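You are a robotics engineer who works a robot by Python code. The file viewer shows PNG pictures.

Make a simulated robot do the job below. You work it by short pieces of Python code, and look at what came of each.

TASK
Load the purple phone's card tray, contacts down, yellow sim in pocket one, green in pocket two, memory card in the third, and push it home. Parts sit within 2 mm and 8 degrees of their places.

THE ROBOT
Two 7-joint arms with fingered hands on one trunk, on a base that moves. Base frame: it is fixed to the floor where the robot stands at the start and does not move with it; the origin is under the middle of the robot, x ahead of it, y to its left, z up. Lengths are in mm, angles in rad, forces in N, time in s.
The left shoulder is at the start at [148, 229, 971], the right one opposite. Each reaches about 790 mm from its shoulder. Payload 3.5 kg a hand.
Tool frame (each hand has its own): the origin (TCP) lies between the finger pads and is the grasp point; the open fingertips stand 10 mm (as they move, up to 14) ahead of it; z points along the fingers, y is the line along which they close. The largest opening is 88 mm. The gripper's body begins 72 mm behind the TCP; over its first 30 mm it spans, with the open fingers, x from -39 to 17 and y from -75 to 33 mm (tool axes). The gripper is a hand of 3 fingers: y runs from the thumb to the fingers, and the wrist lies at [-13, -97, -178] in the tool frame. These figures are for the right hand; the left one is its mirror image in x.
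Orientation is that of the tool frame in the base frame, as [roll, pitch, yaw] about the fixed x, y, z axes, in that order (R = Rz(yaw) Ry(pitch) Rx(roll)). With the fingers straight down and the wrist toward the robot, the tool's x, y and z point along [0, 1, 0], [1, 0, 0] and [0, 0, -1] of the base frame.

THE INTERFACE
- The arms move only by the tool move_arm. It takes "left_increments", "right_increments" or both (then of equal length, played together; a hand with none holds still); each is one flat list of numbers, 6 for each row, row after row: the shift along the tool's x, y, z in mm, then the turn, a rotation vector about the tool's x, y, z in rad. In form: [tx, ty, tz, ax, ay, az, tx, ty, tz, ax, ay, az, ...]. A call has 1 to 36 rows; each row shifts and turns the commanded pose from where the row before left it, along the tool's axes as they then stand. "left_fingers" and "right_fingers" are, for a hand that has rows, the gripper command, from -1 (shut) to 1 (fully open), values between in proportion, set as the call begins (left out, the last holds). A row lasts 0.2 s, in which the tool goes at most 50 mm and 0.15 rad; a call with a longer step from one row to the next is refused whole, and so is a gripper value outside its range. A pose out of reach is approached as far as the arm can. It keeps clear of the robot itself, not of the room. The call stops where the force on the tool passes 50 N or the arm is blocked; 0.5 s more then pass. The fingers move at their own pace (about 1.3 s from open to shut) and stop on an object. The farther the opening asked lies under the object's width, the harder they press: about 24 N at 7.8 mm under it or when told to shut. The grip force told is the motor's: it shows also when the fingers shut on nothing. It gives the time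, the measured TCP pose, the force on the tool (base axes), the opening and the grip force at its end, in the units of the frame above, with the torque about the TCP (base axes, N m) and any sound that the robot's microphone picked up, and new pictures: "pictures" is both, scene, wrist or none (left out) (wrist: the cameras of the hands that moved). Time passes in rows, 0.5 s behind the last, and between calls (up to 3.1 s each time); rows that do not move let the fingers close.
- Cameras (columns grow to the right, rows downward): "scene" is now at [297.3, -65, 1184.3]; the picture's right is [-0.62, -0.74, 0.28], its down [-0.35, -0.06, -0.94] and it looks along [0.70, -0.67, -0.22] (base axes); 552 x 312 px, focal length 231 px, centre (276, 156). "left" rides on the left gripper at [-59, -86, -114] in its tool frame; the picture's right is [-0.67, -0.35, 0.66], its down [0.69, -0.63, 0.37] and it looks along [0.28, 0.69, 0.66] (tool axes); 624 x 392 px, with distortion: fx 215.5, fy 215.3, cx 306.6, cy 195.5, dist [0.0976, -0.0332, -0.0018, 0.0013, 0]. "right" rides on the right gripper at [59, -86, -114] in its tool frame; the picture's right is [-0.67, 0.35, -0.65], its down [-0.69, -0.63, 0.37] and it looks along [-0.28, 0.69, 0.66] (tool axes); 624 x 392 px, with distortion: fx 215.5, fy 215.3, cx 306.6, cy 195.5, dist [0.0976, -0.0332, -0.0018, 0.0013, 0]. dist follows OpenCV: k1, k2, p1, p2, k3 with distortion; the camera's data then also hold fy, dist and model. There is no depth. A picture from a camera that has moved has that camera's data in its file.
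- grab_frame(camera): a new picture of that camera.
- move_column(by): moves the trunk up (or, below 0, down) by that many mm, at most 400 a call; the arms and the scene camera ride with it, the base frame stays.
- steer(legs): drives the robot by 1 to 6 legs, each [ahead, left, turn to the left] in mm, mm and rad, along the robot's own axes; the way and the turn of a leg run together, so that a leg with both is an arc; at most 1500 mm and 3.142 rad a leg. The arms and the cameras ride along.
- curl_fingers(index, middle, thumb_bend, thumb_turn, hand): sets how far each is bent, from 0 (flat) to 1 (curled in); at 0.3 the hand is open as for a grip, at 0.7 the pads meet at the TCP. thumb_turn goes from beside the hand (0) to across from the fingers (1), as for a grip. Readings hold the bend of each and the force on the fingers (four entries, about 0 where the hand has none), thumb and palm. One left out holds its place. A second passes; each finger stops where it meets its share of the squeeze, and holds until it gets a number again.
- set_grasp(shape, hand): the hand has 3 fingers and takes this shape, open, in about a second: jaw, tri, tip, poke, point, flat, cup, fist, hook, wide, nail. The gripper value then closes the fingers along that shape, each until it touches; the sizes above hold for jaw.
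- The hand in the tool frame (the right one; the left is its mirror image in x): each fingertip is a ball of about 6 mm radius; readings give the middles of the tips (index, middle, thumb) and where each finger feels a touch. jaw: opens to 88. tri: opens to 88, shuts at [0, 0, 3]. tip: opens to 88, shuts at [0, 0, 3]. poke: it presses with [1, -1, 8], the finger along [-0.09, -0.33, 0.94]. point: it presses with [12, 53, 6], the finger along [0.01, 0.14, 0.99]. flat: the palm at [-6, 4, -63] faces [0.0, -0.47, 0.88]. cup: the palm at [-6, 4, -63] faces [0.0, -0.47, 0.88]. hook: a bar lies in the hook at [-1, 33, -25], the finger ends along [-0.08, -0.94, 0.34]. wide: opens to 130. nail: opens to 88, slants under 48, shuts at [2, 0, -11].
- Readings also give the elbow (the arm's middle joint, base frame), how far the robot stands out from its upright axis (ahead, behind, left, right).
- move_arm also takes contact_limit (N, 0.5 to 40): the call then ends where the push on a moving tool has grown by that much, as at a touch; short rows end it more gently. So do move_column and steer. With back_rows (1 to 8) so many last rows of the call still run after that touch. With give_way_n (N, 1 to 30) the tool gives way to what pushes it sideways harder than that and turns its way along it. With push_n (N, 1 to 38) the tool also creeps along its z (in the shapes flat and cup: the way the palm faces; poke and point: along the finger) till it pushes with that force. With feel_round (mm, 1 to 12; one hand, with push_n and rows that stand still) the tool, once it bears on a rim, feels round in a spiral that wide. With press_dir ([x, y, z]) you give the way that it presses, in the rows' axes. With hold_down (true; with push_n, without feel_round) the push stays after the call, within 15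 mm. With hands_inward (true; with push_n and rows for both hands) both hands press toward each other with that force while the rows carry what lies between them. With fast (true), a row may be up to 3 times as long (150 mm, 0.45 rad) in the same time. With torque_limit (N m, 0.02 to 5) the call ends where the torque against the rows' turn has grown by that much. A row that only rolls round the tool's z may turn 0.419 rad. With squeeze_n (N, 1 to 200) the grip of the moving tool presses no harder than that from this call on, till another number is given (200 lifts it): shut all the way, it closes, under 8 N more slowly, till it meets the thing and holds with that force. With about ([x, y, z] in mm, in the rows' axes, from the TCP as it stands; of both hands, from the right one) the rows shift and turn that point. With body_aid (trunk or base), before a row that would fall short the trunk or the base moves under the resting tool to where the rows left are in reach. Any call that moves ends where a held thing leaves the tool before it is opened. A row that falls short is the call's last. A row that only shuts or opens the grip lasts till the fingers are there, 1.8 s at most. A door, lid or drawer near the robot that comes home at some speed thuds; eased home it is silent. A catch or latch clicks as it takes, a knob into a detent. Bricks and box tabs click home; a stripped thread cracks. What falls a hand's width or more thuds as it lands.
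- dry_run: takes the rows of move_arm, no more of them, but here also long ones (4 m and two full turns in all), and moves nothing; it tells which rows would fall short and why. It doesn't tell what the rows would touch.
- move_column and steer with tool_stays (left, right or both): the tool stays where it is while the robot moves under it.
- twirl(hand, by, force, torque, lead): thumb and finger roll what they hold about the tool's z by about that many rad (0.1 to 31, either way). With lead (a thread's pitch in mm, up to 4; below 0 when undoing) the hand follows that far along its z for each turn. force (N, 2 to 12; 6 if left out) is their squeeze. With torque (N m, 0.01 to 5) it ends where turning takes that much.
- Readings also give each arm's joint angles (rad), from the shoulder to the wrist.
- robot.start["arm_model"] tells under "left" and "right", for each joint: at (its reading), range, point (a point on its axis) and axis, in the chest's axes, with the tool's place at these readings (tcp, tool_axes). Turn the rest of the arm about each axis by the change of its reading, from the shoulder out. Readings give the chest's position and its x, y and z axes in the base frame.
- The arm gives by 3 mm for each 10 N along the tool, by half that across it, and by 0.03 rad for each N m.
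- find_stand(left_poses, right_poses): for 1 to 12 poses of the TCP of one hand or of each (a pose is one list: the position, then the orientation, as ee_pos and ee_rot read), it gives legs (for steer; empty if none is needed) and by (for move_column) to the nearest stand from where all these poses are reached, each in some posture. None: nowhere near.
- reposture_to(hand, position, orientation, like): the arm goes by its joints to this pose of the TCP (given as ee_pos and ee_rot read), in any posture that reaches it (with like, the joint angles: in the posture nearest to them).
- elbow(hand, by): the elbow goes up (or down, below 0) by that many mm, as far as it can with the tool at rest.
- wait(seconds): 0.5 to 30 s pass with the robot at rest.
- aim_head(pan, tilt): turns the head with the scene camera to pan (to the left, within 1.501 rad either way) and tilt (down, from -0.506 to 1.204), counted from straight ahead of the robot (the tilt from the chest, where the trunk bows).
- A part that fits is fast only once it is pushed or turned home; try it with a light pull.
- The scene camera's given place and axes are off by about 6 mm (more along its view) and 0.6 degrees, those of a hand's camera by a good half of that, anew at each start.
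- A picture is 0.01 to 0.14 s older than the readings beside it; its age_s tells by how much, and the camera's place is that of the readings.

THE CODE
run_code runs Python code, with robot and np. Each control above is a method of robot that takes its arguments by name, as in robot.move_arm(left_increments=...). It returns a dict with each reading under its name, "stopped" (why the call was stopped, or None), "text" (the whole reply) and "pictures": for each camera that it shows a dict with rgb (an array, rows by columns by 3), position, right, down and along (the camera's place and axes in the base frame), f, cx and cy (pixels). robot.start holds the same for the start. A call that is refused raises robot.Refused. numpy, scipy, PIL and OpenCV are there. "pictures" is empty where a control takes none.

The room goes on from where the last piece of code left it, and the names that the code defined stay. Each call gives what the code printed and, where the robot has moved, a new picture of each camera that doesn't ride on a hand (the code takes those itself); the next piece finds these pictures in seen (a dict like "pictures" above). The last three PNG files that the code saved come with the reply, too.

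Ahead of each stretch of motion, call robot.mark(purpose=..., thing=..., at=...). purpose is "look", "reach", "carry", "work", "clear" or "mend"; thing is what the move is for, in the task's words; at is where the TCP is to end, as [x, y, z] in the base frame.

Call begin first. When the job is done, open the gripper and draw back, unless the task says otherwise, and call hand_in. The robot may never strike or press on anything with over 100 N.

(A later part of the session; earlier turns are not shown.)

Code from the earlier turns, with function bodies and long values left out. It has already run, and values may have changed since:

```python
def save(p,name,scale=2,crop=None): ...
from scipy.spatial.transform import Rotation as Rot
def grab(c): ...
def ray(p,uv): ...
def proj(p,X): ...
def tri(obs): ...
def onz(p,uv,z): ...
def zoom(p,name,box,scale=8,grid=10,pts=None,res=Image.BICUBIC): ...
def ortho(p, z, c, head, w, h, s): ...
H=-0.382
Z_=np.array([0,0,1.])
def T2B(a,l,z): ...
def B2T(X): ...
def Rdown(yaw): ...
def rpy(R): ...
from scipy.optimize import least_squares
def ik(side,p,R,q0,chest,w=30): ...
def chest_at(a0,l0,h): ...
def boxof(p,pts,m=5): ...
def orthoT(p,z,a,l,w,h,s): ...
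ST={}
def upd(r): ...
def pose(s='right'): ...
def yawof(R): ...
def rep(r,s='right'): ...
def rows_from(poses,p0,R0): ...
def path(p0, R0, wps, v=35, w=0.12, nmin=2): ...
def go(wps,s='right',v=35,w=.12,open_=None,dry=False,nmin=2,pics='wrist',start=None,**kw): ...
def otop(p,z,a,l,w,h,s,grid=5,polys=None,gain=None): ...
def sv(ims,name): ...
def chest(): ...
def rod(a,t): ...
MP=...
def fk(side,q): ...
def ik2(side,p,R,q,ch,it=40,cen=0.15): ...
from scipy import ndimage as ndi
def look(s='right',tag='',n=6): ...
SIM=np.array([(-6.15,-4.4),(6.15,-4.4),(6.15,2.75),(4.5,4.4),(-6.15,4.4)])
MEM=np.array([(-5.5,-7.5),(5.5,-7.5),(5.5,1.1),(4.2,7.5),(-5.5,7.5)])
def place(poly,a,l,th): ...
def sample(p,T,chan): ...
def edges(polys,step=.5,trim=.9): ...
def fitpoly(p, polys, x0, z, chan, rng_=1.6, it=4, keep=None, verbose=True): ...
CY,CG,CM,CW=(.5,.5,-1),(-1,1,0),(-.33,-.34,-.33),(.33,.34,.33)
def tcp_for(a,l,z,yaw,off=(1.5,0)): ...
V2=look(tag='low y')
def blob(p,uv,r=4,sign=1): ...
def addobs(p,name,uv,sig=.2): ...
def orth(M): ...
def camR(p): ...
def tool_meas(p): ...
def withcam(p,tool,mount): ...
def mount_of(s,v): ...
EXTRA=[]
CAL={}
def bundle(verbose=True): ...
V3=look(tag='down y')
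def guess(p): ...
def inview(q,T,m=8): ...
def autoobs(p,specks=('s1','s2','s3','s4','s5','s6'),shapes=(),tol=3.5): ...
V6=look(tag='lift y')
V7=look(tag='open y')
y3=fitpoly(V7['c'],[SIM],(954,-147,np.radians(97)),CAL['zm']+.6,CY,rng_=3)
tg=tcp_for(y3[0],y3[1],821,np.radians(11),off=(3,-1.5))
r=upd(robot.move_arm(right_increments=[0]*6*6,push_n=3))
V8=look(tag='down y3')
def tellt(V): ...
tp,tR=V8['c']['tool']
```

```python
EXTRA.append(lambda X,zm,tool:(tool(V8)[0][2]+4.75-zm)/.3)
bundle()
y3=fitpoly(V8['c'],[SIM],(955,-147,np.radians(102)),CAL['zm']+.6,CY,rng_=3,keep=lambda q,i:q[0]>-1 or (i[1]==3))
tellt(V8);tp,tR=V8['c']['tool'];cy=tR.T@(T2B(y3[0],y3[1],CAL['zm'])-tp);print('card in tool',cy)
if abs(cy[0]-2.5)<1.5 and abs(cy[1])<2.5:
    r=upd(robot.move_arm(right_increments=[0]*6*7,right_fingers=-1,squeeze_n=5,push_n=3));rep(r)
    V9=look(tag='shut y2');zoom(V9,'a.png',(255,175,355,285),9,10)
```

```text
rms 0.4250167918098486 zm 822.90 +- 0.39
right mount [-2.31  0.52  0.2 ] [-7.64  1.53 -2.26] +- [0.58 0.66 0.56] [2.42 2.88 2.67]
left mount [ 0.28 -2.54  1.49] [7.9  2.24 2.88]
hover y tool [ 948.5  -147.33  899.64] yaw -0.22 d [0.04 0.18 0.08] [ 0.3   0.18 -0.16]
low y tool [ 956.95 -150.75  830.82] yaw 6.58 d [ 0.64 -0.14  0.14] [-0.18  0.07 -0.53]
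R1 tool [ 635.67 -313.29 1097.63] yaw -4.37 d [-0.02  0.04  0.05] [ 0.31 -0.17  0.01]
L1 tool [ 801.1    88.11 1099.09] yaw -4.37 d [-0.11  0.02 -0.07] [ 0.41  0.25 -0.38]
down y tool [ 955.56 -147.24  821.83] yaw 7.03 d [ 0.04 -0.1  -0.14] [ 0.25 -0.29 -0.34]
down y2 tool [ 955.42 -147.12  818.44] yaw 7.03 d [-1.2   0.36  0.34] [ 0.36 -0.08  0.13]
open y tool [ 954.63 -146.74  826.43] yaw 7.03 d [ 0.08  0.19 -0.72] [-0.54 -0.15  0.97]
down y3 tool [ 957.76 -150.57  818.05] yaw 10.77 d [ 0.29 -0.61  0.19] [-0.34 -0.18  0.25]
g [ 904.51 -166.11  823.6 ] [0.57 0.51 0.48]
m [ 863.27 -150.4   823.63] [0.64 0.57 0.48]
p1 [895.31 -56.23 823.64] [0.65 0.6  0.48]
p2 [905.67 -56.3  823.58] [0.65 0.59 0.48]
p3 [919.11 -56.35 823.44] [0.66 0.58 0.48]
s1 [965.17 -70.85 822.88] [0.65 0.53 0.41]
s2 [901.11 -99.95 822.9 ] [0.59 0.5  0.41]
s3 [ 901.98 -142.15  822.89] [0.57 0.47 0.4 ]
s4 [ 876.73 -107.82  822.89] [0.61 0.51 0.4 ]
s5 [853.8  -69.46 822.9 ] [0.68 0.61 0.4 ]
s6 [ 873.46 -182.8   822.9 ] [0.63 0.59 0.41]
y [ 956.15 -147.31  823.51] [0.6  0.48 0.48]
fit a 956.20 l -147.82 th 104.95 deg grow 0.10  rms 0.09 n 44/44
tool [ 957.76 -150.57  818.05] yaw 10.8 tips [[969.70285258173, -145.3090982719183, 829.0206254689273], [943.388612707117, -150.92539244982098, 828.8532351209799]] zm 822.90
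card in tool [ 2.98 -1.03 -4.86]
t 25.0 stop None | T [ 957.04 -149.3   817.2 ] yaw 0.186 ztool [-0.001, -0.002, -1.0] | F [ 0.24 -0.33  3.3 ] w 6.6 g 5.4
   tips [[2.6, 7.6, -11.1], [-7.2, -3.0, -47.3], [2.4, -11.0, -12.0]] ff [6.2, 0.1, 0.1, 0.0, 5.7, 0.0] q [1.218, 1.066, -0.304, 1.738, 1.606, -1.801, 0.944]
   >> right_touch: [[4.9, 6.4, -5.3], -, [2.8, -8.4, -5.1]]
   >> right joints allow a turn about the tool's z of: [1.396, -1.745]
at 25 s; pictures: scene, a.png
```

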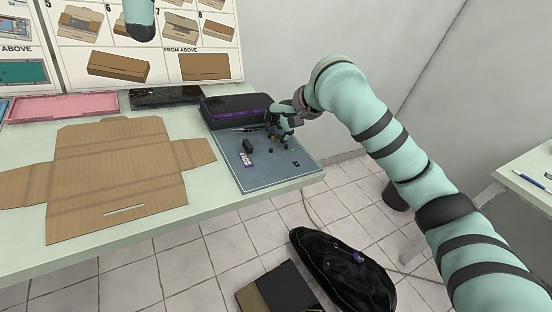

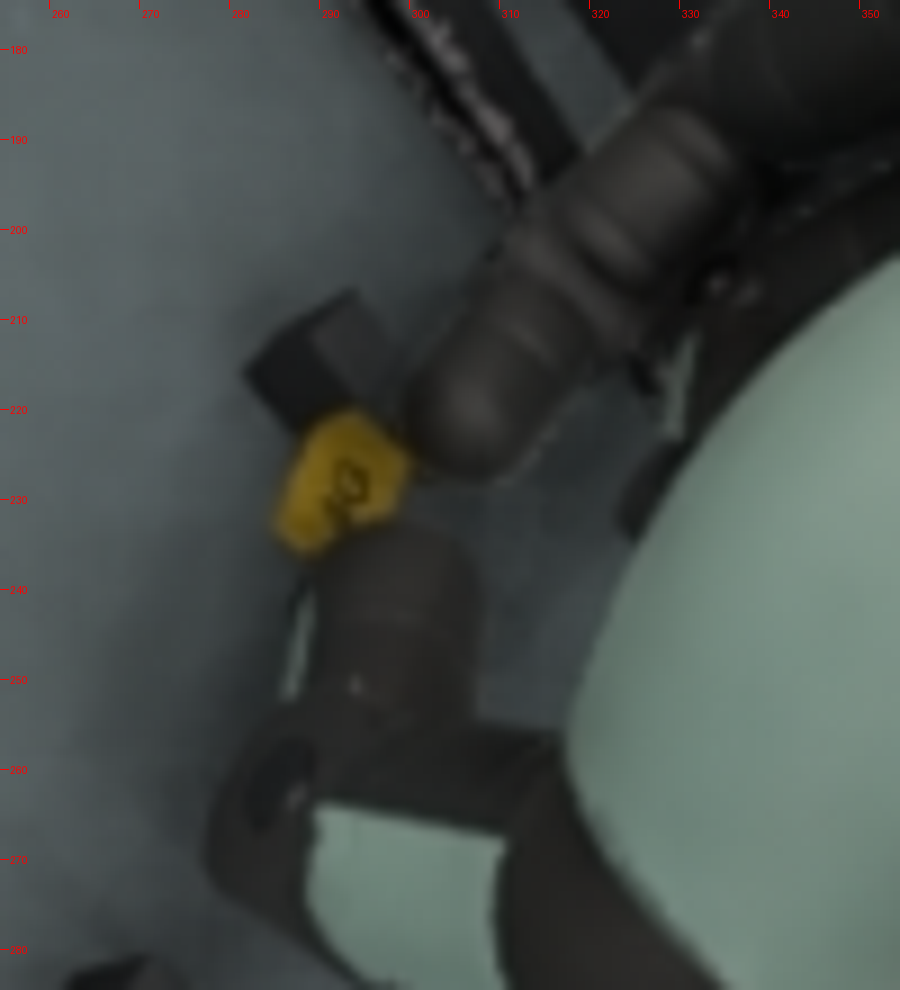

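```python
autoobs(V9,shapes=('g','p1','p2'));bundle(False);tellt(V9)
y4=fitpoly(V9['c'],[SIM],(955,-143,np.radians(100)),CAL['zm']+.6,CY,rng_=2.5,keep=lambda q,i:q[1]>-3 and q[0]>-5)
tp,tR=V9['c']['tool'];print('card in tool',tR.T@(T2B(y4[0],y4[1],CAL['zm'])-tp))
def tipcirc(V):
    tp,tR=V['c']['tool'];c=B2T(tp+V['tips']@tR.T)[[0,2]];t=np.linspace(0,2*np.pi,20)
    return [np.c_[q[0]+5.5*np.cos(t),q[1]+5.5*np.sin(t)] for q in c]
sv([otop(V9['c'],CAL['zm']+.6,955,-144,36,36,18,polys=[place(SIM,*y4[:3])]+tipcirc(V9)),otop(V8['c'],CAL['zm']+.6,955,-144,36,36,18,polys=[place(SIM,*y3[:3])]+tipcirc(V8))],'b.png')
def ztip(V,name,box=(275,200,330,255),gain=(10,130),sc=16,pts=None):
    q=dict(V);q['rgb']=(np.clip((V['fl']-gain[0])/(gain[1]-gain[0]),0,1)**.8*255).astype(np.uint8);zoom(q,name,box,sc,5,pts=pts)
ztip(V9,'a.png');ztip(V8,'c.png')
```

```text
[('s1', [-0.8, -0.5]), ('s2', [-1.6, -0.6]), ('s3', [-1.4, -0.4]), ('s4', [-2.0, -0.7]), ('g', [-0.34, 0.71]), ('p1', [-0.22, 0.59]), ('p2', [-0.25, 0.57])]
tool [ 957.32 -150.39  817.99] yaw 10.7 tips [[964.316655190455, -146.37805221511857, 829.0640306830693], [946.080537383864, -150.03603469978756, 829.998467136764]] zm 822.88
fit a 952.71 l -146.06 th 107.09 deg grow 1.83  rms 0.08 n 29/29
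card in tool [ 5.1  -3.73 -4.91]
at 25 s; pictures: b.png, a.png, c.png
```

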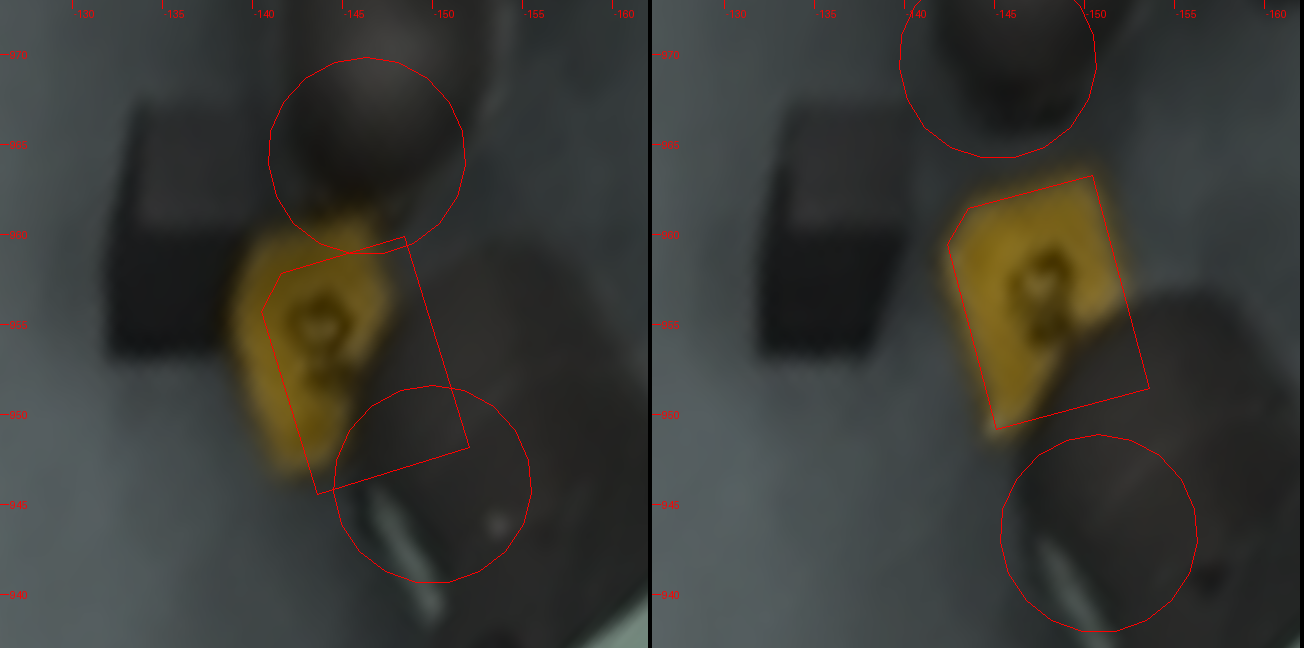

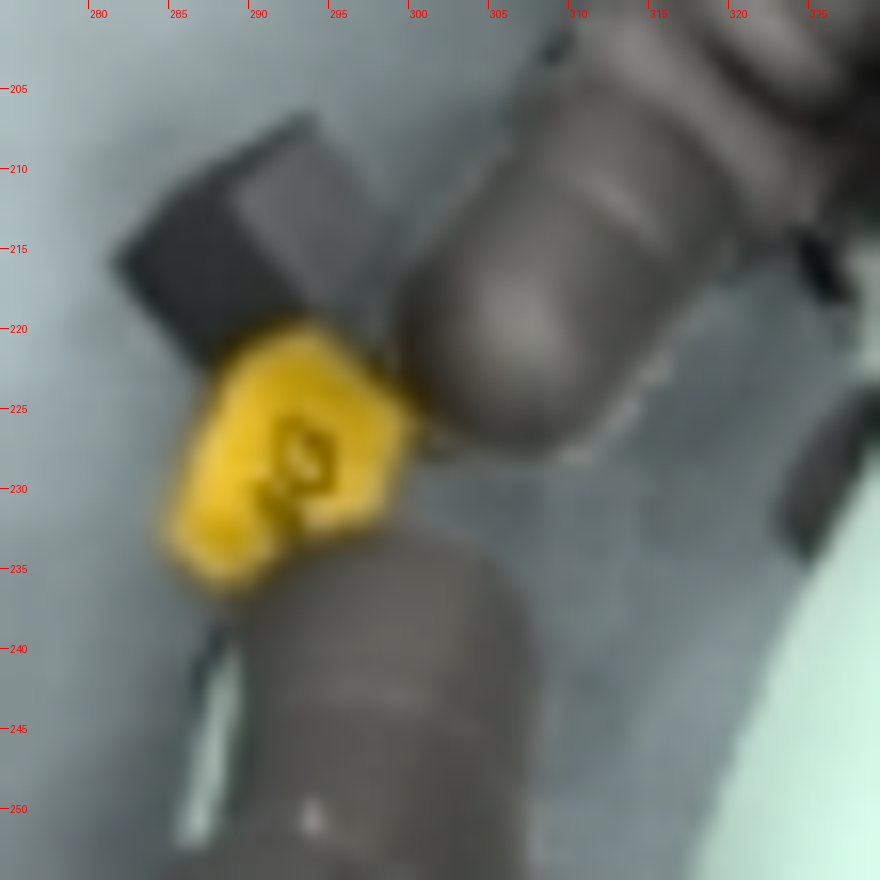

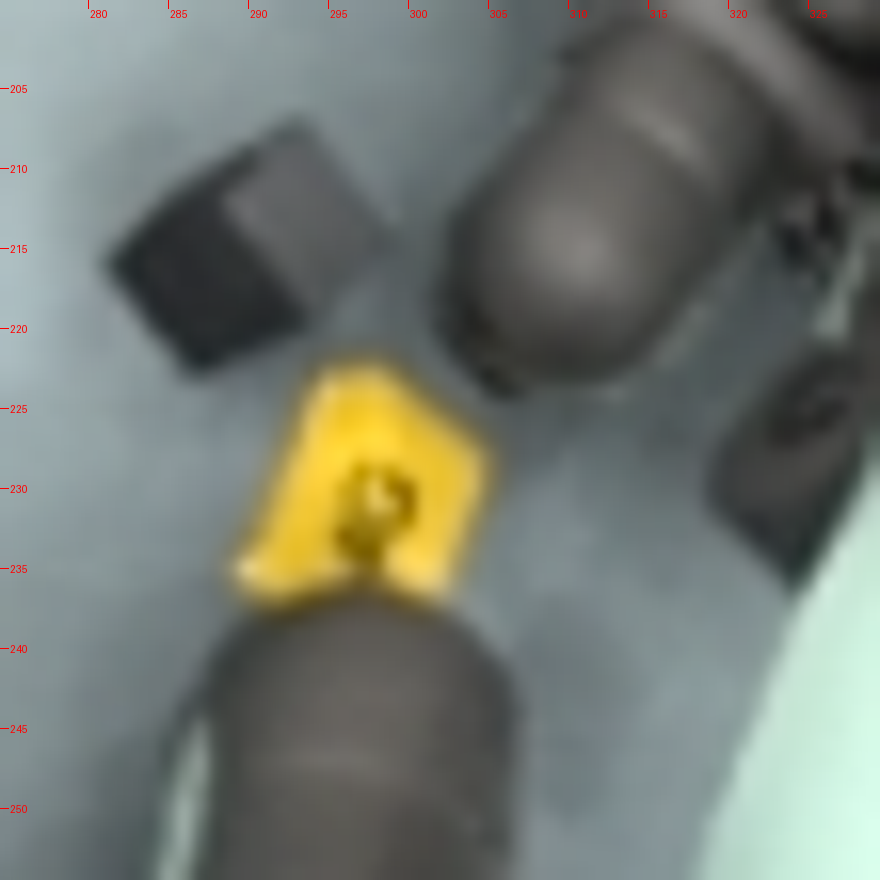

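```python
def fitpoly(p,polys,x0,z,chan,rng_=1.6,it=4,keep=None,verbose=True,grow=None):
    pts,ns,ids=edges(polys);x=np.r_[x0[:3],0. if grow is None else grow]
    if keep is not None:
        m=np.array([keep(q,i) for q,i in zip(pts,ids)]);pts,ns=pts[m],ns[m]
    for k in range(it):
        Pp=place(pts,*x[:3]);N=place(ns,0,0,x[2]);rr=rng_ if k<2 else min(rng_,.9);ds=np.arange(-rr,rr+.01,.05)+x[3]
        Q=(Pp[:,None]+N[:,None]*ds[None,:,None]).reshape(-1,2)
        I=sample(p,np.c_[Q,np.full(len(Q),z)],chan).reshape(len(Pp),-1)
        G=-ndi.gaussian_filter1d(I,4,axis=1,order=1,mode='nearest');j=G.argmax(1);g=G.max(1)
        ok=(j>1)&(j<len(ds)-2)&(g>.35*np.median(g));d=ds[j]
        rel=Pp-x[:2];J=np.c_[N,-rel[:,1]*N[:,0]+rel[:,0]*N[:,1],np.ones(len(N))]
        g0,wg=(0.1,.05) if grow is None else (grow,30)
        s=least_squares(lambda v:np.r_[J[ok]@v-d[ok],wg*(v[3]-g0)],np.array([0,0,0,g0]),loss='soft_l1',f_scale=.12);x[:3]+=s.x[:3];x[3]=s.x[3]
    if verbose: print('fit a %.2f l %.2f th %.2f deg grow %.2f  rms %.2f n %d/%d'%(x[0],x[1],np.degrees(x[2]),x[3],np.std(s.fun),ok.sum(),len(ok)))
    return x
y4=fitpoly(V9['c'],[SIM],(954.2,-143.8,np.radians(107)),CAL['zm']+.6,CY,rng_=1.5,keep=lambda q,i:i[1] in(2,3) or (i[1]==1) or (i[1]==4 and q[1]>1.5) or (i[1]==0 and q[0]>3.5),grow=.08)
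robot.mark(purpose='carry',thing='yellow sim',at=list(T2B(895.3,-58,824)))
r=upd(robot.move_arm(right_increments=[0,0,-1.5,0,0,0, -1,0,-1,0,0,0, -2,0,-.3,0,0,0]));rep(r)
V10=look(tag='held y');ztip(V10,'a.png')
```

```text
fit a 953.85 l -143.91 th 107.07 deg grow 0.08  rms 0.15 n 40/40
t 26.1 stop None | T [ 957.84 -154.8   820.7 ] yaw 0.187 ztool [-0.002, -0.003, -1.0] | F [ 0.   -0.54  0.3 ] w 5.9 g 5.0
   tips [[3.7, 7.5, -8.6], [-6.5, -1.8, -48.5], [2.4, -11.0, -12.0]] ff [3.4, 0.0, 0.0, 0.1, 7.3, 0.0] q [1.22, 1.072, -0.3, 1.731, 1.613, -1.801, 0.935]
   >> right_touch: [[4.1, 5.7, -4.6], -, [2.7, -6.5, -6.6]]
   >> right joints allow a turn about the tool's z of: [1.396, -1.745]
at 26 s; pictures: scene, a.png
```

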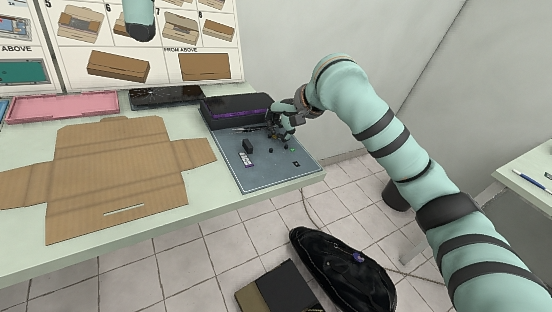

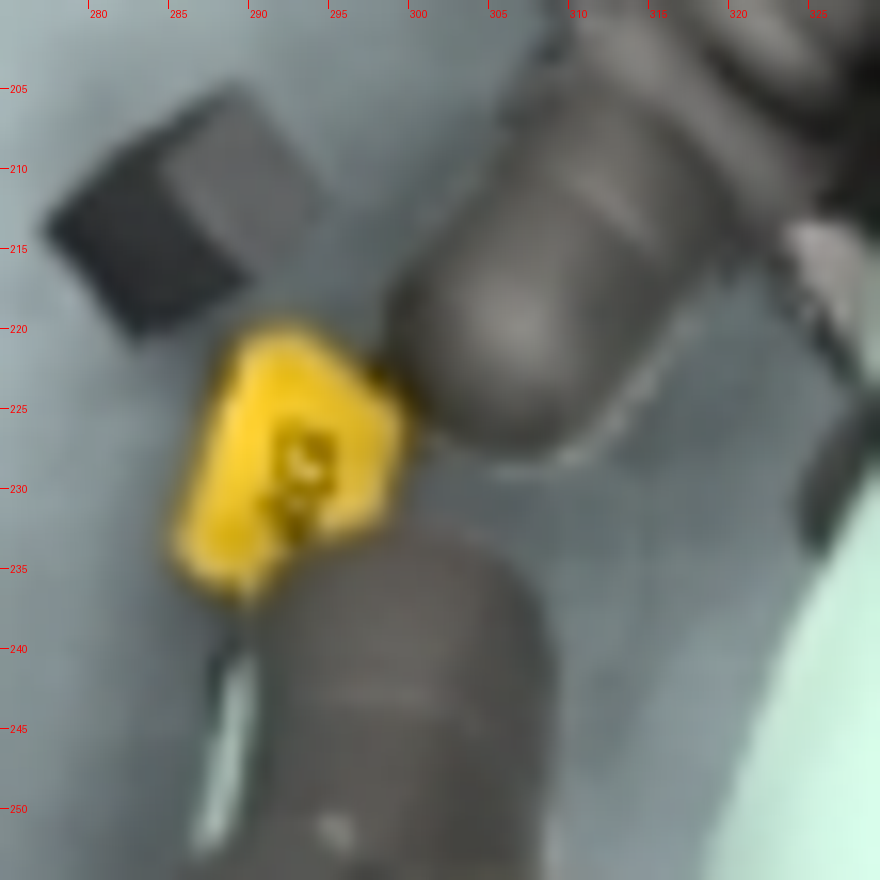

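```python
def handview(V): return withcam(V,(np.zeros(3),Rdown(H)),CAL['mo']['right'])
keepY=lambda q,i:i[1] in(2,3) or (i[1]==1) or (i[1]==4 and q[1]>1.0) or (i[1]==0 and q[0]>3.0)
h9=fitpoly(handview(V9),[SIM],(-2.2,7,np.radians(96.3)),-4.3,CY,rng_=1.5,keep=keepY,grow=.08)
hy=fitpoly(handview(V10),[SIM],h9,-4.3,CY,rng_=1.5,keep=keepY,grow=.08)
sv([otop(handview(V10),-4.3,-2,6,26,26,24,polys=[place(SIM,*hy[:3])])],'a.png')
autoobs(V10,shapes=('g','p1','p2'));bundle(False);tellt(V10)
TRAY=[SIM+[0,-10.35],SIM,MEM+[0,13.8]]
for V in (V2,V3,V8,V9,V10): tr=fitpoly(V['c'],TRAY[:2],(905.7,-56.3,0),CAL['zm']+.65,CW)
def tcp_place(h,a,l,th,z):
    yaw=th-h[2];R=Rdown(H+yaw);return T2B(a,l,z)-R[:,0]*h[1]-R[:,1]*h[0],R
p0,R0=V10['c']['tool']
tg=tcp_place(hy,895.3,-56.25,0,829);print(B2T(tg[0]),np.degrees(yawof(tg[1])))
wp=[(p0+Z_*16,R0),(T2B(925,-110,850),Rdown(H-.8)),(tg[0]+Z_*12,tg[1]),tg]
go(wp,dry=True,start=(p0,R0),v=16,w=.12)
```

```text
fit a -0.37 l 7.52 th 95.33 deg grow 0.08  rms 0.34 n 34/42
fit a 2.08 l 7.31 th 108.80 deg grow 0.08  rms 0.44 n 37/42
[('s1', [2.1, 0.7]), ('s2', [2.9, 1.1]), ('s3', [2.7, 1.2]), ('s4', [3.4, 1.5]), ('g', [0.53, -1.58]), ('p1', [0.56, -0.58]), ('p2', [0.64, -0.58])]
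tool [ 957.74 -153.22  819.82] yaw 10.8 tips [[964.4221240509657, -148.14789816042384, 828.3892846470739], [946.4931850716994, -152.86580587344116, 831.8235959156096]] zm 822.97
fit a 905.63 l -56.34 th -0.37 deg grow 0.12  rms 0.05 n 136/136
fit a 905.64 l -56.36 th -0.45 deg grow 0.11  rms 0.05 n 136/136
fit a 905.65 l -56.33 th -0.43 deg grow 0.08  rms 0.04 n 136/136
fit a 905.64 l -56.34 th -0.46 deg grow 0.08  rms 0.05 n 136/136
fit a 905.65 l -56.31 th -0.42 deg grow 0.08  rms 0.05 n 136/136
[889.05 -51.93 829.  ] -108.79746804807985
23 right hand would fall short: row 20 (row 20: joint 3, 5, 7 at its end (1 is at the shoulder); short by 7.0 mm and 0.07 rad; another posture of the arm reaches the last pose; with body_aid the robot looks for a place from which the rows are in reach)
right fingertips at the last pose, as now bent (base frame): [[802.0, -387.0, 839.0], [801.0, -373.0, 877.0], [814.0, -372.0, 841.0]]
at 26 s; pictures: scene, a.png
```

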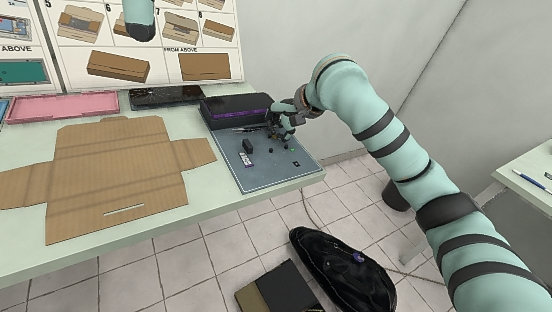

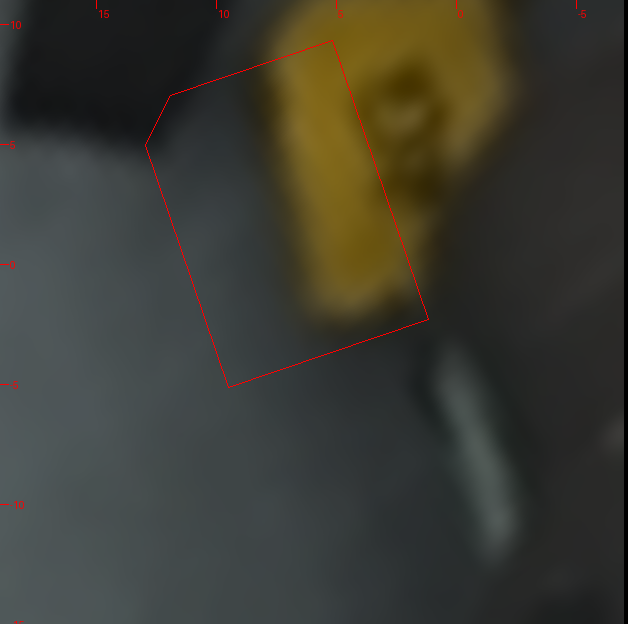

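```python
h9=fitpoly(handview(V9),[SIM],(-2.2,7,np.radians(96.3)),5.5,CY,rng_=1.5,keep=keepY,grow=.08)
hy=fitpoly(handview(V10),[SIM],h9,5.5,CY,rng_=1.5,keep=keepY,grow=.08)
sv([otop(handview(V10),5.5,-2,6,26,26,24,polys=[place(SIM,*hy[:3])])],'a.png')
P1=np.array([895.3,-56.25,np.radians(-.43)])
tg=tcp_place(hy,*P1,829);print(B2T(tg[0]),np.degrees(yawof(tg[1])))
wp=[(p0+Z_*16,R0),(T2B(925,-110,850),Rdown(H-.8)),(tg[0]+Z_*12,tg[1]),tg]
go(wp+[(tg[0]-Z_*10,tg[1])],dry=True,start=(p0,R0),v=16,w=.12)
ch=chest();q=np.array(ST['right_joint angles'])
for p_,R_ in path(p0,R0,wp+[(tg[0]-Z_*10,tg[1])],16,.12): q,e,m,el=ik2('right',p_,R_,q,ch,it=10,cen=.3)
print(q,e,m,el)
q,e,m,el=ik2('right',tg[0],tg[1],[2.21,1.31,-1.71,2.01,-2.29,1.8,-1.2],ch,it=40,cen=.3);print(q,e,m,el)
```

```text
fit a -2.16 l 6.99 th 96.41 deg grow 0.08  rms 0.15 n 42/42
fit a -2.34 l 6.74 th 99.80 deg grow 0.08  rms 0.12 n 42/42
[888.26 -57.35 829.  ] -100.2339261121165
23 every row is in reach
right fingertips at the last pose, as now bent (base frame): [[801.0, -393.0, 829.0], [798.0, -379.0, 867.0], [810.0, -376.0, 831.0]]
[ 2.74  0.57 -2.55  1.58  2.72 -1.64  3.  ] 6.416507850784942 0.0 [ 688.02  -76.68 1160.74]
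[ 2.41  0.85 -1.94  1.59 -2.14  2.26 -1.24] 6.232135074082703e-13 0.5577254583279105 [ 714.45 -167.17 1094.09]
at 26 s; pictures: scene, a.png
```

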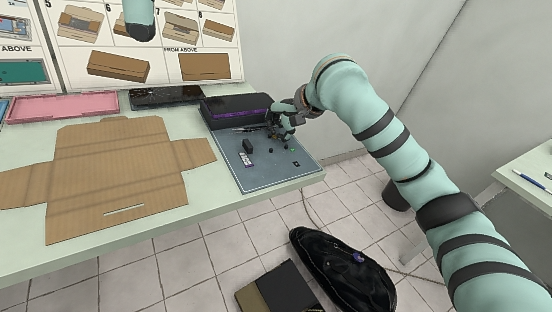

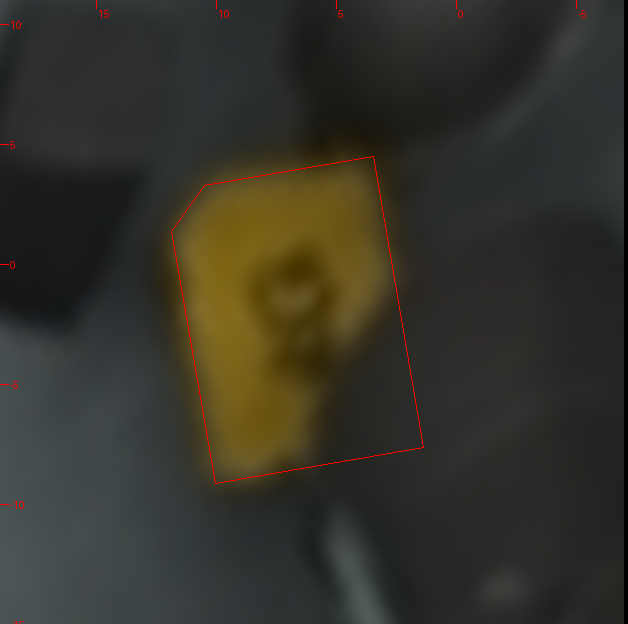

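```python
for extra in (0,3,6,9):
    R_=Rdown(H+np.radians(-100.2-extra))
    go([(p0+Z_*16,R0),(T2B(925,-110,850),Rdown(H-.8)),(tg[0]+Z_*12,R_),(tg[0]-Z_*10,R_)],dry=True,start=(p0,R0),v=16,w=.12)
```

```text
23 every row is in reach
right fingertips at the last pose, as now bent (base frame): [[801.0, -393.0, 829.0], [798.0, -379.0, 867.0], [810.0, -376.0, 831.0]]
23 right hand would fall short: row 22 (row 22: joint 3, 7 at its end (1 is at the shoulder); short by 13.0 mm and 0.017 rad; another posture of the arm reaches the last pose; with body_aid the robot looks for a place from which the rows are in reach)
right fingertips at the last pose, as now bent (base frame): [[801.0, -393.0, 828.0], [798.0, -379.0, 866.0], [811.0, -376.0, 831.0]]
24 every row is in reach
right fingertips at the last pose, as now bent (base frame): [[800.0, -392.0, 829.0], [799.0, -378.0, 867.0], [811.0, -377.0, 831.0]]
24 right hand would fall short: row 20 (row 20: joint 3, 7 at its end (1 is at the shoulder); short by 6.0 mm and 0.07 rad; another posture of the arm reaches the last pose; with body_aid the robot looks for a place from which the rows are in reach)
right fingertips at the last pose, as now bent (base frame): [[800.0, -392.0, 829.0], [799.0, -378.0, 867.0], [811.0, -377.0, 831.0]]
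at 26 s; pictures: scene
```

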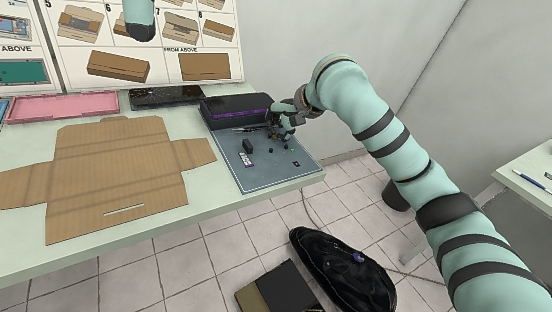

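```python
ch=chest()
for zs,ys in ((900,10.8),(900,-30),(900,-60)):
    qa,e,m,el=ik2('right',T2B(930,-130,zs),Rdown(H+np.radians(ys)),ST['right_joint angles'],ch,it=20,cen=.05)
    qb,e,m,el=ik2('right',tg[0]+Z_*70,tg[1],[2.41,.85,-1.94,1.59,-2.14,2.26,-1.24],ch,it=40,cen=.3);print(qa,qb,m,el)
    for k in np.linspace(0,1,9):
        a,b,pts,_=fk('right',qa+(qb-qa)*k);print('  ',B2T(ch[1]@a+ch[0]).round(),'wrist',B2T(ch[1]@pts[5]+ch[0]).round(),'z',B2T(ch[1]@b[:,2]),'elbow',B2T(ch[1]@pts[3]+ch[0]).round())
```

```text
[ 1.41  1.15 -0.34  1.79  1.84 -1.98  1.14] [ 2.57  0.86 -1.99  1.52 -2.13  2.39 -1.43] 0.396631077362134 [ 693.74 -158.76 1133.47]
   [ 930. -130.  900.] wrist [ 837. -161. 1078.] z [-0. -0. -1.] elbow [ 652. -308.  915.]
   [1011.  -81.  950.] wrist [ 855. -116. 1074.] z [ 0.43 -0.06 -0.9 ] elbow [ 674. -290.  934.]
   [1057.  -17. 1028.] wrist [ 867.  -74. 1071.] z [ 0.84 -0.09 -0.53] elbow [ 692. -271.  957.]
   [1042.   77. 1092.] wrist [ 874.  -35. 1067.] z [ 0.99  0.1  -0.  ] elbow [ 705. -251.  983.]
   [ 978.  173. 1087.] wrist [ 879.   -3. 1063.] z [0.79 0.52 0.33] elbow [ 713. -232. 1011.]
   [ 913.  214. 1003.] wrist [ 882.   22. 1061.] z [0.38 0.91 0.16] elbow [ 717. -212. 1040.]
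   [884. 165. 902.] wrist [ 885.   38. 1060.] z [ 0.07  0.92 -0.39] elbow [ 714. -193. 1071.]
   [888.  52. 862.] wrist [ 889.   44. 1065.] z [-0.02  0.52 -0.86] elbow [ 707. -175. 1103.]
   [888. -57. 899.] wrist [ 893.   40. 1077.] z [-0.  0. -1.] elbow [ 694. -159. 1133.]
[ 1.66  1.17 -0.71  1.83  1.89 -2.36  2.15] [ 2.57  0.86 -1.99  1.52 -2.13  2.39 -1.43] 0.396631077362134 [ 693.74 -158.76 1133.47]
   [ 930. -130.  900.] wrist [ 840.  -93. 1078.] z [-0. -0. -1.] elbow [ 671. -293.  961.]
   [999. -74. 934.] wrist [ 852.  -63. 1073.] z [ 0.31 -0.01 -0.95] elbow [ 685. -277.  977.]
   [1049.   -5.  999.] wrist [ 861.  -36. 1068.] z [ 0.68 -0.04 -0.73] elbow [ 696. -260.  996.]
   [1047.   84. 1058.] wrist [ 868.  -11. 1064.] z [ 0.95  0.07 -0.31] elbow [ 705. -243. 1016.]
   [ 996.  171. 1059.] wrist [ 873.    9. 1061.] z [0.91 0.41 0.05] elbow [ 710. -226. 1038.]
   [936. 206. 988.] wrist [ 879.   25. 1060.] z [0.6  0.8  0.02] elbow [ 711. -208. 1061.]
   [904. 155. 898.] wrist [ 884.   36. 1061.] z [ 0.26  0.87 -0.42] elbow [ 709. -191. 1085.]
   [898.  44. 864.] wrist [ 888.   41. 1066.] z [ 0.08  0.49 -0.87] elbow [ 703. -175. 1109.]
   [888. -57. 899.] wrist [ 893.   40. 1077.] z [-0.  0. -1.] elbow [ 694. -159. 1133.]
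[ 2.02  1.16 -1.22  1.7   2.2  -2.54  2.84] [ 2.57  0.86 -1.99  1.52 -2.13  2.39 -1.43] 0.396631077362134 [ 693.74 -158.76 1133.47]
   [ 930. -130.  900.] wrist [ 871.  -52. 1078.] z [-0.  0. -1.] elbow [ 685. -266. 1028.]
   [995. -82. 918.] wrist [ 875.  -35. 1075.] z [ 0.22  0.04 -0.97] elbow [ 691. -253. 1039.]
   [1056.  -18.  972.] wrist [ 879.  -19. 1072.] z [ 0.53  0.01 -0.85] elbow [ 696. -240. 1051.]
   [1068.   67. 1030.] wrist [ 883.   -5. 1070.] z [ 0.82  0.03 -0.57] elbow [ 700. -226. 1064.]
   [1027.  150. 1039.] wrist [ 885.    8. 1069.] z [ 0.94  0.27 -0.21] elbow [ 702. -213. 1077.]
   [966. 185. 982.] wrist [ 888.   19. 1068.] z [ 0.75  0.65 -0.13] elbow [ 702. -199. 1091.]
   [924. 138. 902.] wrist [ 890.   28. 1070.] z [ 0.41  0.79 -0.46] elbow [ 701. -186. 1105.]
   [906.  34. 870.] wrist [ 891.   35. 1072.] z [ 0.15  0.47 -0.87] elbow [ 698. -172. 1119.]
   [888. -57. 899.] wrist [ 893.   40. 1077.] z [-0.  0. -1.] elbow [ 694. -159. 1133.]
at 26 s; pictures: none, as the robot has not moved
```

```python
for da,dl in ((0,90),(0,120),(-30,100),(30,110)):
    ch=chest();ch=(ch[0]+T2B(da,dl,0),ch[1]);print(da,dl)
    qs=ik2('right',p0+T2B(da,dl,25),R0,ST['right_joint angles'],ch,it=20,cen=.1)[0]
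    for nm,p_,ya in (('yel',T2B(888,-57,819),-100),('green',T2B(904,-168,818),8),('gplace',T2B(905,-59,819),-8),('tray',T2B(892,-56,818),90),('slot',T2B(1010,-70,845),90)):
        q=qs.copy()
        for k in np.linspace(0,1,10): q,e,m,el=ik2('right',p_,Rdown(H+np.radians(ya*k)),q,ch,it=10,cen=.4)
        print('  ',nm,q,round(e,1),round(m,2),el)
    for nm,p_,ya in (('mem',T2B(863,-150,818),-180),('mem',T2B(863,-150,818),-188),('mplace',T2B(919,-59,819),-8)):
        q,e,m,el=ik2('right',p_,Rdown(H+np.radians(ya)),[2.26,1.08,-1.97,1.29,-1.71,2.4,-.45] if ya<-90 else [2.21,1.31,-1.71,2.01,-2.29,1.23,-2.22],ch,it=40,cen=.4)
        print('  ',nm,q,round(e,1),round(m,2),el)
```

```text
0 90
   yel [ 2.69  0.86 -2.5   1.66  2.49 -1.7   3.  ] 6.0 0.0 [ 678.57  -74.26 1150.64]
   green [ 0.88  1.3  -0.03  1.76  1.74 -1.66  0.73] 0.0 0.75 [ 558.52 -267.19  877.54]
   gplace [ 1.2   1.24 -0.42  2.01  1.6  -1.9   1.52] 0.0 0.51 [ 613.21 -243.23  894.2 ]
   tray [ 1.28  1.07 -0.31  1.43  2.57 -2.18 -0.27] 0.0 0.29 [ 649.47 -212.22  877.93]
   slot [ 2.01  0.68 -0.15  0.03  1.91 -2.35 -0.87] 8.5 0.0 [ 744.72  -68.52 1013.23]
   mem [ 2.27  1.15 -2.11  1.14 -1.85  2.5  -0.79] 0.0 0.36 [ 680.99 -165.91 1058.7 ]
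   mem [ 2.24  1.16 -2.09  1.11 -1.79  2.5  -0.68] 0.0 0.36 [ 680.02 -169.37 1054.41]
   mplace [ 2.14  1.51 -1.69  1.97 -2.25  1.21 -2.33] 0.0 0.54 [ 602.89 -237.76 1046.25]
0 120
   yel [ 2.65  0.97 -2.47  1.66  2.42 -1.75  3.  ] 4.9 0.0 [ 672.01  -73.98 1141.29]
   green [ 0.85  1.31  0.02  1.69  1.76 -1.65  0.63] 0.0 0.83 [ 551.84 -239.86  878.15]
   gplace [ 1.11  1.28 -0.33  1.97  1.6  -1.85  1.41] 0.0 0.54 [ 596.48 -222.6   892.07]
   tray [ 1.27  1.11 -0.3   1.36  2.62 -2.24 -0.32] 0.0 0.24 [ 642.75 -189.51  883.53]
   slot [ 1.78  0.69  0.33  0.45  1.79 -2.7  -0.53] 35.3 0.17 [738.77 -72.05 951.08]
   mem [ 2.26  1.16 -2.15  1.07 -1.9   2.53 -0.91] 0.0 0.33 [ 678.95 -139.82 1056.03]
   mem [ 2.24  1.17 -2.14  1.02 -1.84  2.54 -0.82] 0.0 0.32 [ 679.09 -141.67 1052.07]
   mplace [ 2.12  1.57 -1.69  1.94 -2.21  1.16 -2.41] 0.0 0.57 [ 586.91 -217.15 1043.64]
-30 100
   yel [ 2.59  0.87 -2.42  1.5   2.47 -1.79  2.99] 0.0 0.02 [ 662.55  -70.46 1128.74]
   green [ 1.    1.24 -0.1   1.62  1.7  -1.68  0.66] 0.0 0.9 [ 554.63 -244.71  874.12]
   gplace [ 1.24  1.18 -0.43  1.87  1.56 -1.88  1.41] 0.0 0.64 [ 598.09 -221.81  887.69]
   tray [ 1.38  1.01 -0.35  1.24  2.56 -2.26 -0.33] 0.0 0.3 [ 640.98 -184.06  886.06]
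   slot [ 1.97  0.72  0.31  0.03  1.28 -2.19 -1.02] 66.6 0.0 [ 706.26  -85.28 1010.18]
   mem [ 2.23  1.01 -2.2   0.87 -1.87  2.59 -1.02] 0.0 0.27 [ 677.33 -124.99 1046.47]
   mem [ 2.22  1.01 -2.21  0.82 -1.82  2.62 -0.94] 0.0 0.25 [ 678.2  -126.09 1041.97]
   mplace [ 2.14  1.45 -1.71  1.83 -2.19  1.16 -2.39] 0.0 0.61 [ 588.25 -218.5  1045.68]
30 110
   yel [ 2.75  0.95 -2.56  1.8   2.42 -1.67  3.  ] 14.9 0.0 [ 688.19  -76.32 1161.87]
   green [ 0.7   1.36  0.12  1.82  1.79 -1.62  0.69] 0.0 0.69 [ 553.67 -259.89  883.8 ]
   gplace [ 1.05  1.33 -0.3   2.1   1.64 -1.86  1.5 ] 0.0 0.41 [ 609.81 -242.29  899.09]
   tray [ 1.17  1.17 -0.25  1.54  2.63 -2.16 -0.28] 0.0 0.23 [ 649.98 -215.06  878.28]
   slot [ 1.7   0.87 -0.39  0.65  2.5  -2.47 -0.47] 0.0 0.36 [ 751.67 -116.87  941.45]
   mem [ 2.28  1.28 -2.08  1.29 -1.89  2.48 -0.74] 0.0 0.38 [ 682.76 -174.57 1061.92]
   mem [ 2.26  1.3  -2.06  1.26 -1.83  2.48 -0.63] 0.0 0.39 [ 681.4  -177.86 1057.63]
   mplace [ 2.11  1.63 -1.66  2.08 -2.26  1.22 -2.35] 0.0 0.43 [ 599.94 -234.89 1043.44]
at 26 s; pictures: none, as the robot has not moved
```

```python
from scipy.optimize import minimize
def bestmargin(side,p,R,q0,ch):
    cp,cR=ch;pl=cR.T@(p-cp);Rl=cR.T@R;rg=MP[side][5]
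    def ceq(x):
        a,b,_,_=fk(side,x[:7]);return np.r_[(a-pl)/300,Rot.from_matrix(b@Rl.T).as_rotvec()]
    s=minimize(lambda x:-x[7],np.r_[q0,0],constraints=[dict(type='eq',fun=ceq),dict(type='ineq',fun=lambda x:np.r_[x[:7]-rg[:,0]-x[7],rg[:,1]-x[:7]-x[7]])],method='SLSQP')
    return s.x[:7],round(s.x[7],3),round(np.abs(ceq(s.x)).max(),4),B2T(cR@fk(side,s.x[:7])[2][3]+cp)
ch0=chest();print(ch0[0],B2T(ch0[0]),ST['trunk travel left (down, up)'])
qg=[2.74,.57,-2.5,1.58,2.72,-1.64,3.]
for da,dl,dz in ((0,0,0),(0,50,0),(0,90,0),(-50,0,0),(-50,50,0),(-80,40,0),(0,0,50),(0,0,-40)):
    ch=(ch0[0]+T2B(da,dl,dz),ch0[1])
    print((da,dl,dz),bestmargin('right',T2B(888,-57,819),Rdown(H+np.radians(-100)),qg,ch))
for ya in (-90,-95,-105): print(ya,bestmargin('right',T2B(888,-57,819),Rdown(H+np.radians(ya)),qg,ch0))
```

```text
[444.7  -9.1 953.9] [416.04 157.33 953.9 ] [-56.0, 399.0]
(0, 0, 0) (array([ 2.75,  0.56, -2.57,  1.58,  2.73, -1.62,  3.  ]), np.float64(-0.001), np.float64(0.0), array([ 686.58,  -72.37, 1162.48]))
(0, 50, 0) (array([ 2.73,  0.71, -2.56,  1.63,  2.6 , -1.63,  3.  ]), np.float64(0.004), np.float64(0.0), array([ 683.48,  -68.77, 1161.01]))
(0, 90, 0) (array([ 2.71,  0.83, -2.55,  1.65,  2.5 , -1.66,  2.99]), np.float64(0.015), np.float64(0.0), array([ 677.77,  -65.83, 1155.49]))
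(-50, 0, 0) (array([ 2.62,  0.53, -2.51,  1.31,  2.76, -1.75,  2.95]), np.float64(0.051), np.float64(0.0), array([ 661.66,  -69.48, 1127.99]))
(-50, 50, 0) (array([ 2.6 ,  0.67, -2.49,  1.36,  2.63, -1.74,  2.93]), np.float64(0.072), np.float64(0.0), array([ 658.54,  -61.79, 1128.69]))
(-80, 40, 0) (array([ 2.52,  0.6 , -2.45,  1.16,  2.68, -1.83,  2.89]), np.float64(0.112), np.float64(0.0), array([ 644.35,  -56.58, 1104.45]))
(0, 0, 50) (array([ 2.66,  0.51, -2.58,  1.59,  2.66, -1.5 ,  3.02]), np.float64(-0.016), np.float64(0.0), array([ 705.03,  -64.17, 1187.82]))
(0, 0, -40) (array([ 2.82,  0.59, -2.56,  1.55,  2.8 , -1.73,  2.99]), np.float64(0.01), np.float64(0.0), array([ 672.15,  -77.53, 1138.6 ]))
-90 (array([ 2.76,  0.62, -2.5 ,  1.66,  2.56, -1.57,  2.94]), np.float64(0.061), np.float64(0.0), array([ 682.87,  -89.74, 1166.23]))
-95 (array([ 2.76,  0.59, -2.54,  1.62,  2.65, -1.59,  2.97]), np.float64(0.03), np.float64(0.0), array([ 684.67,  -80.71, 1164.64]))
-105 (array([ 2.75,  0.53, -2.6 ,  1.54,  2.82, -1.64,  3.03]), np.float64(-0.033), np.float64(0.0), array([ 688.59,  -64.67, 1159.83]))
at 26 s; pictures: none, as the robot has not moved
```

```python
def go2(wr,wl,vr=35,vl=35,w=.12,dry=False,startr=None,pics='none',**kw):
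    pr,Rr=startr if startr is not None else pose('right');pl,Rl=pose('left')
    n=max(len(path(pr,Rr,wr,vr,w)),len(path(pl,Rl,wl,vl,w)))
    a=dict(right_increments=rows_from(path(pr,Rr,wr,vr,w,n),pr,Rr),left_increments=rows_from(path(pl,Rl,wl,vl,w,n),pl,Rl))
    if dry: t=robot.dry_run(**a)['text'];print(n,t);return t
    r=upd(robot.move_arm(pictures=pics,**a,**kw));rep(r);rep(r,'left');return r
wr=[(p0+Z_*25,R0),(T2B(925,-125,945),Rdown(H-.6))];wl=[(T2B(710,340,1040),Rdown(H-.4))]
t=go2(wr,wl,dry=True,startr=(p0,R0),vr=25)
if 'every row' in t:
    robot.mark(purpose='carry',thing='yellow sim',at=list(wr[-1][0]))
    r=go2(wr,wl,startr=(p0,R0),vr=25)
    V11=look(tag='lifted y');h11=fitpoly(handview(V11),[SIM],hy,5.5,CY,rng_=1.5,keep=keepY,grow=.08);ztip(V11,'a.png',gain=(10,200))
```

```text
13 left hand would fall short: row 7, 8, 9, 10, 11, 12, 13 (row 7: the arm would meet the robot's body; short by 6.0 mm and 0.0 rad; another posture of the arm reaches the last pose; with body_aid the robot looks for a place from which the rows are in reach)
left fingertips at the last pose, as now bent (base frame): [[816.0, 15.0, 1040.0], [827.0, 24.0, 1039.0], [750.0, 89.0, 1041.0]]
right fingertips at the last pose, as now bent (base frame): [[819.0, -466.0, 955.0], [805.0, -463.0, 993.0], [807.0, -451.0, 957.0]]
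at 26 s; pictures: scene
```

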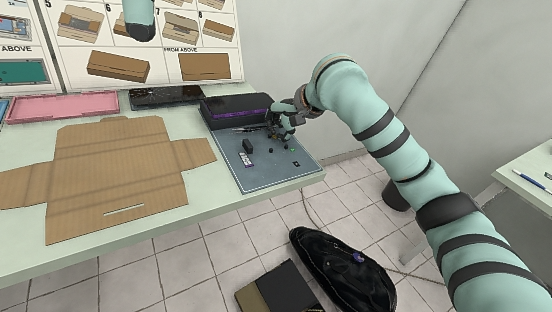

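```python
for a,l,z,y in [(800,380,1080,0),(830,380,1040,0),(850,380,1000,-.2),(800,400,1100,.2),(860,360,1050,-.4),(780,350,1100,0),(880,380,980,0)]:
    print((a,l,z,y),end=' ');go([(T2B(a,l,z),Rdown(H+y))],s='left',dry=True)
```

```text
(800, 380, 1080, 0) 10 every row is in reach
left fingertips at the last pose, as now bent (base frame): [[927.0, 34.0, 1080.0], [934.0, 47.0, 1079.0], [837.0, 76.0, 1081.0]]
(830, 380, 1040, 0) 10 every row is in reach
left fingertips at the last pose, as now bent (base frame): [[955.0, 23.0, 1040.0], [961.0, 35.0, 1039.0], [865.0, 64.0, 1041.0]]
(850, 380, 1000, -0.2) 10 every row is in reach
left fingertips at the last pose, as now bent (base frame): [[968.0, 7.0, 1000.0], [977.0, 18.0, 999.0], [888.0, 66.0, 1001.0]]
(800, 400, 1100, 0.2) 10 every row is in reach
left fingertips at the last pose, as now bent (base frame): [[938.0, 62.0, 1100.0], [942.0, 75.0, 1099.0], [842.0, 85.0, 1101.0]]
(860, 360, 1050, -0.4) 10 left hand would fall short: row 10 (row 10: joint 1, 7 at its end (1 is at the shoulder); short by 10.0 mm and 0.017 rad; another posture of the arm reaches the last pose; with body_aid the robot looks for a place from which the rows are in reach)
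left fingertips at the last pose, as now bent (base frame): [[963.0, -22.0, 1050.0], [974.0, -13.0, 1049.0], [896.0, 51.0, 1051.0]]
(780, 350, 1100, 0) 9 every row is in reach
left fingertips at the last pose, as now bent (base frame): [[898.0, 14.0, 1100.0], [904.0, 26.0, 1099.0], [808.0, 55.0, 1101.0]]
(880, 380, 980, 0) 11 every row is in reach
left fingertips at the last pose, as now bent (base frame): [[1001.0, 4.0, 980.0], [1008.0, 17.0, 979.0], [911.0, 46.0, 981.0]]
at 26 s; pictures: scene
```

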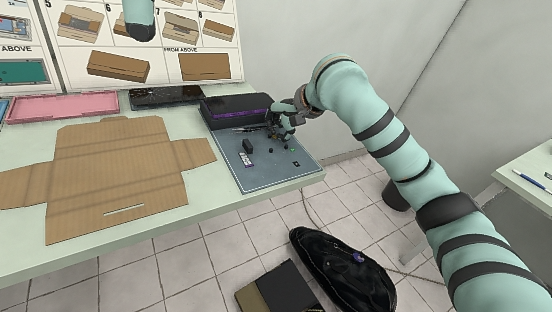

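```python
wl=[(T2B(830,380,1040),Rdown(H))]
t=go2(wr,wl,dry=True,startr=(p0,R0),vr=25)
if 'every row' in t:
    robot.mark(purpose='carry',thing='yellow sim',at=list(wr[-1][0]))
    r=go2(wr,wl,startr=(p0,R0),vr=25)
    V11=look(tag='lifted y');h11=fitpoly(handview(V11),[SIM],hy,5.5,CY,rng_=1.5,keep=keepY,grow=.08);ztip(V11,'a.png',gain=(10,200))
```

```text
13 every row is in reach
left fingertips at the last pose, as now bent (base frame): [[955.0, 23.0, 1040.0], [961.0, 35.0, 1039.0], [865.0, 64.0, 1041.0]]
right fingertips at the last pose, as now bent (base frame): [[819.0, -466.0, 955.0], [805.0, -463.0, 993.0], [807.0, -451.0, 957.0]]
t 27.3 stop stopped in row 4 (right hand): the held thing left the tool; the commanded pose is now the measured one | T [ 959.04 -156.69  844.7 ] yaw 0.187 ztool [-0.003, -0.0, -1.0] | F [-0.06  0.41 -0.4 ] w 0.1 g 4.7
   tips [[3.2, 4.1, -10.1], [-7.5, -3.1, -39.9], [2.7, -6.8, -11.2]] ff [0.0, 0.0, 0.1, 0.0, 0.0, 0.1] q [1.286, 1.089, -0.309, 1.707, 1.674, -1.852, 0.958]
   >> left joints allow a turn about the tool's z of: [0.698, -1.047]
   >> right joints allow a turn about the tool's z of: [1.571, -1.571]
   >> stopped in row 4 (right hand): the held thing left the tool; the commanded pose is now the measured one
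t 27.3 stop stopped in row 4 (right hand): the held thing left the tool; the commanded pose is now the measured one | T [ 805.52  129.41 1091.5 ] yaw -0.065 ztool [0.002, -0.0, -1.0] | F [ 0.06  0.13 -0.6 ] w 87.3 g 0.0
   tips [[-4.9, 48.5, 2.0], [8.7, 50.3, 3.4], [0.0, -49.6, 1.5]] ff [0.0, 0.1, 0.0, 0.0, 0.1, 0.0] q [2.848, 0.888, -1.471, 1.674, -1.99, 2.002, -2.412]
   >> left joints allow a turn about the tool's z of: [0.698, -1.047]
   >> right joints allow a turn about the tool's z of: [1.571, -1.571]
   >> stopped in row 4 (right hand): the held thing left the tool; the commanded pose is now the measured one
fit a -2.83 l 4.79 th 108.33 deg grow 0.08  rms 0.28 n 33/42
at 27 s; pictures: scene, a.png
```

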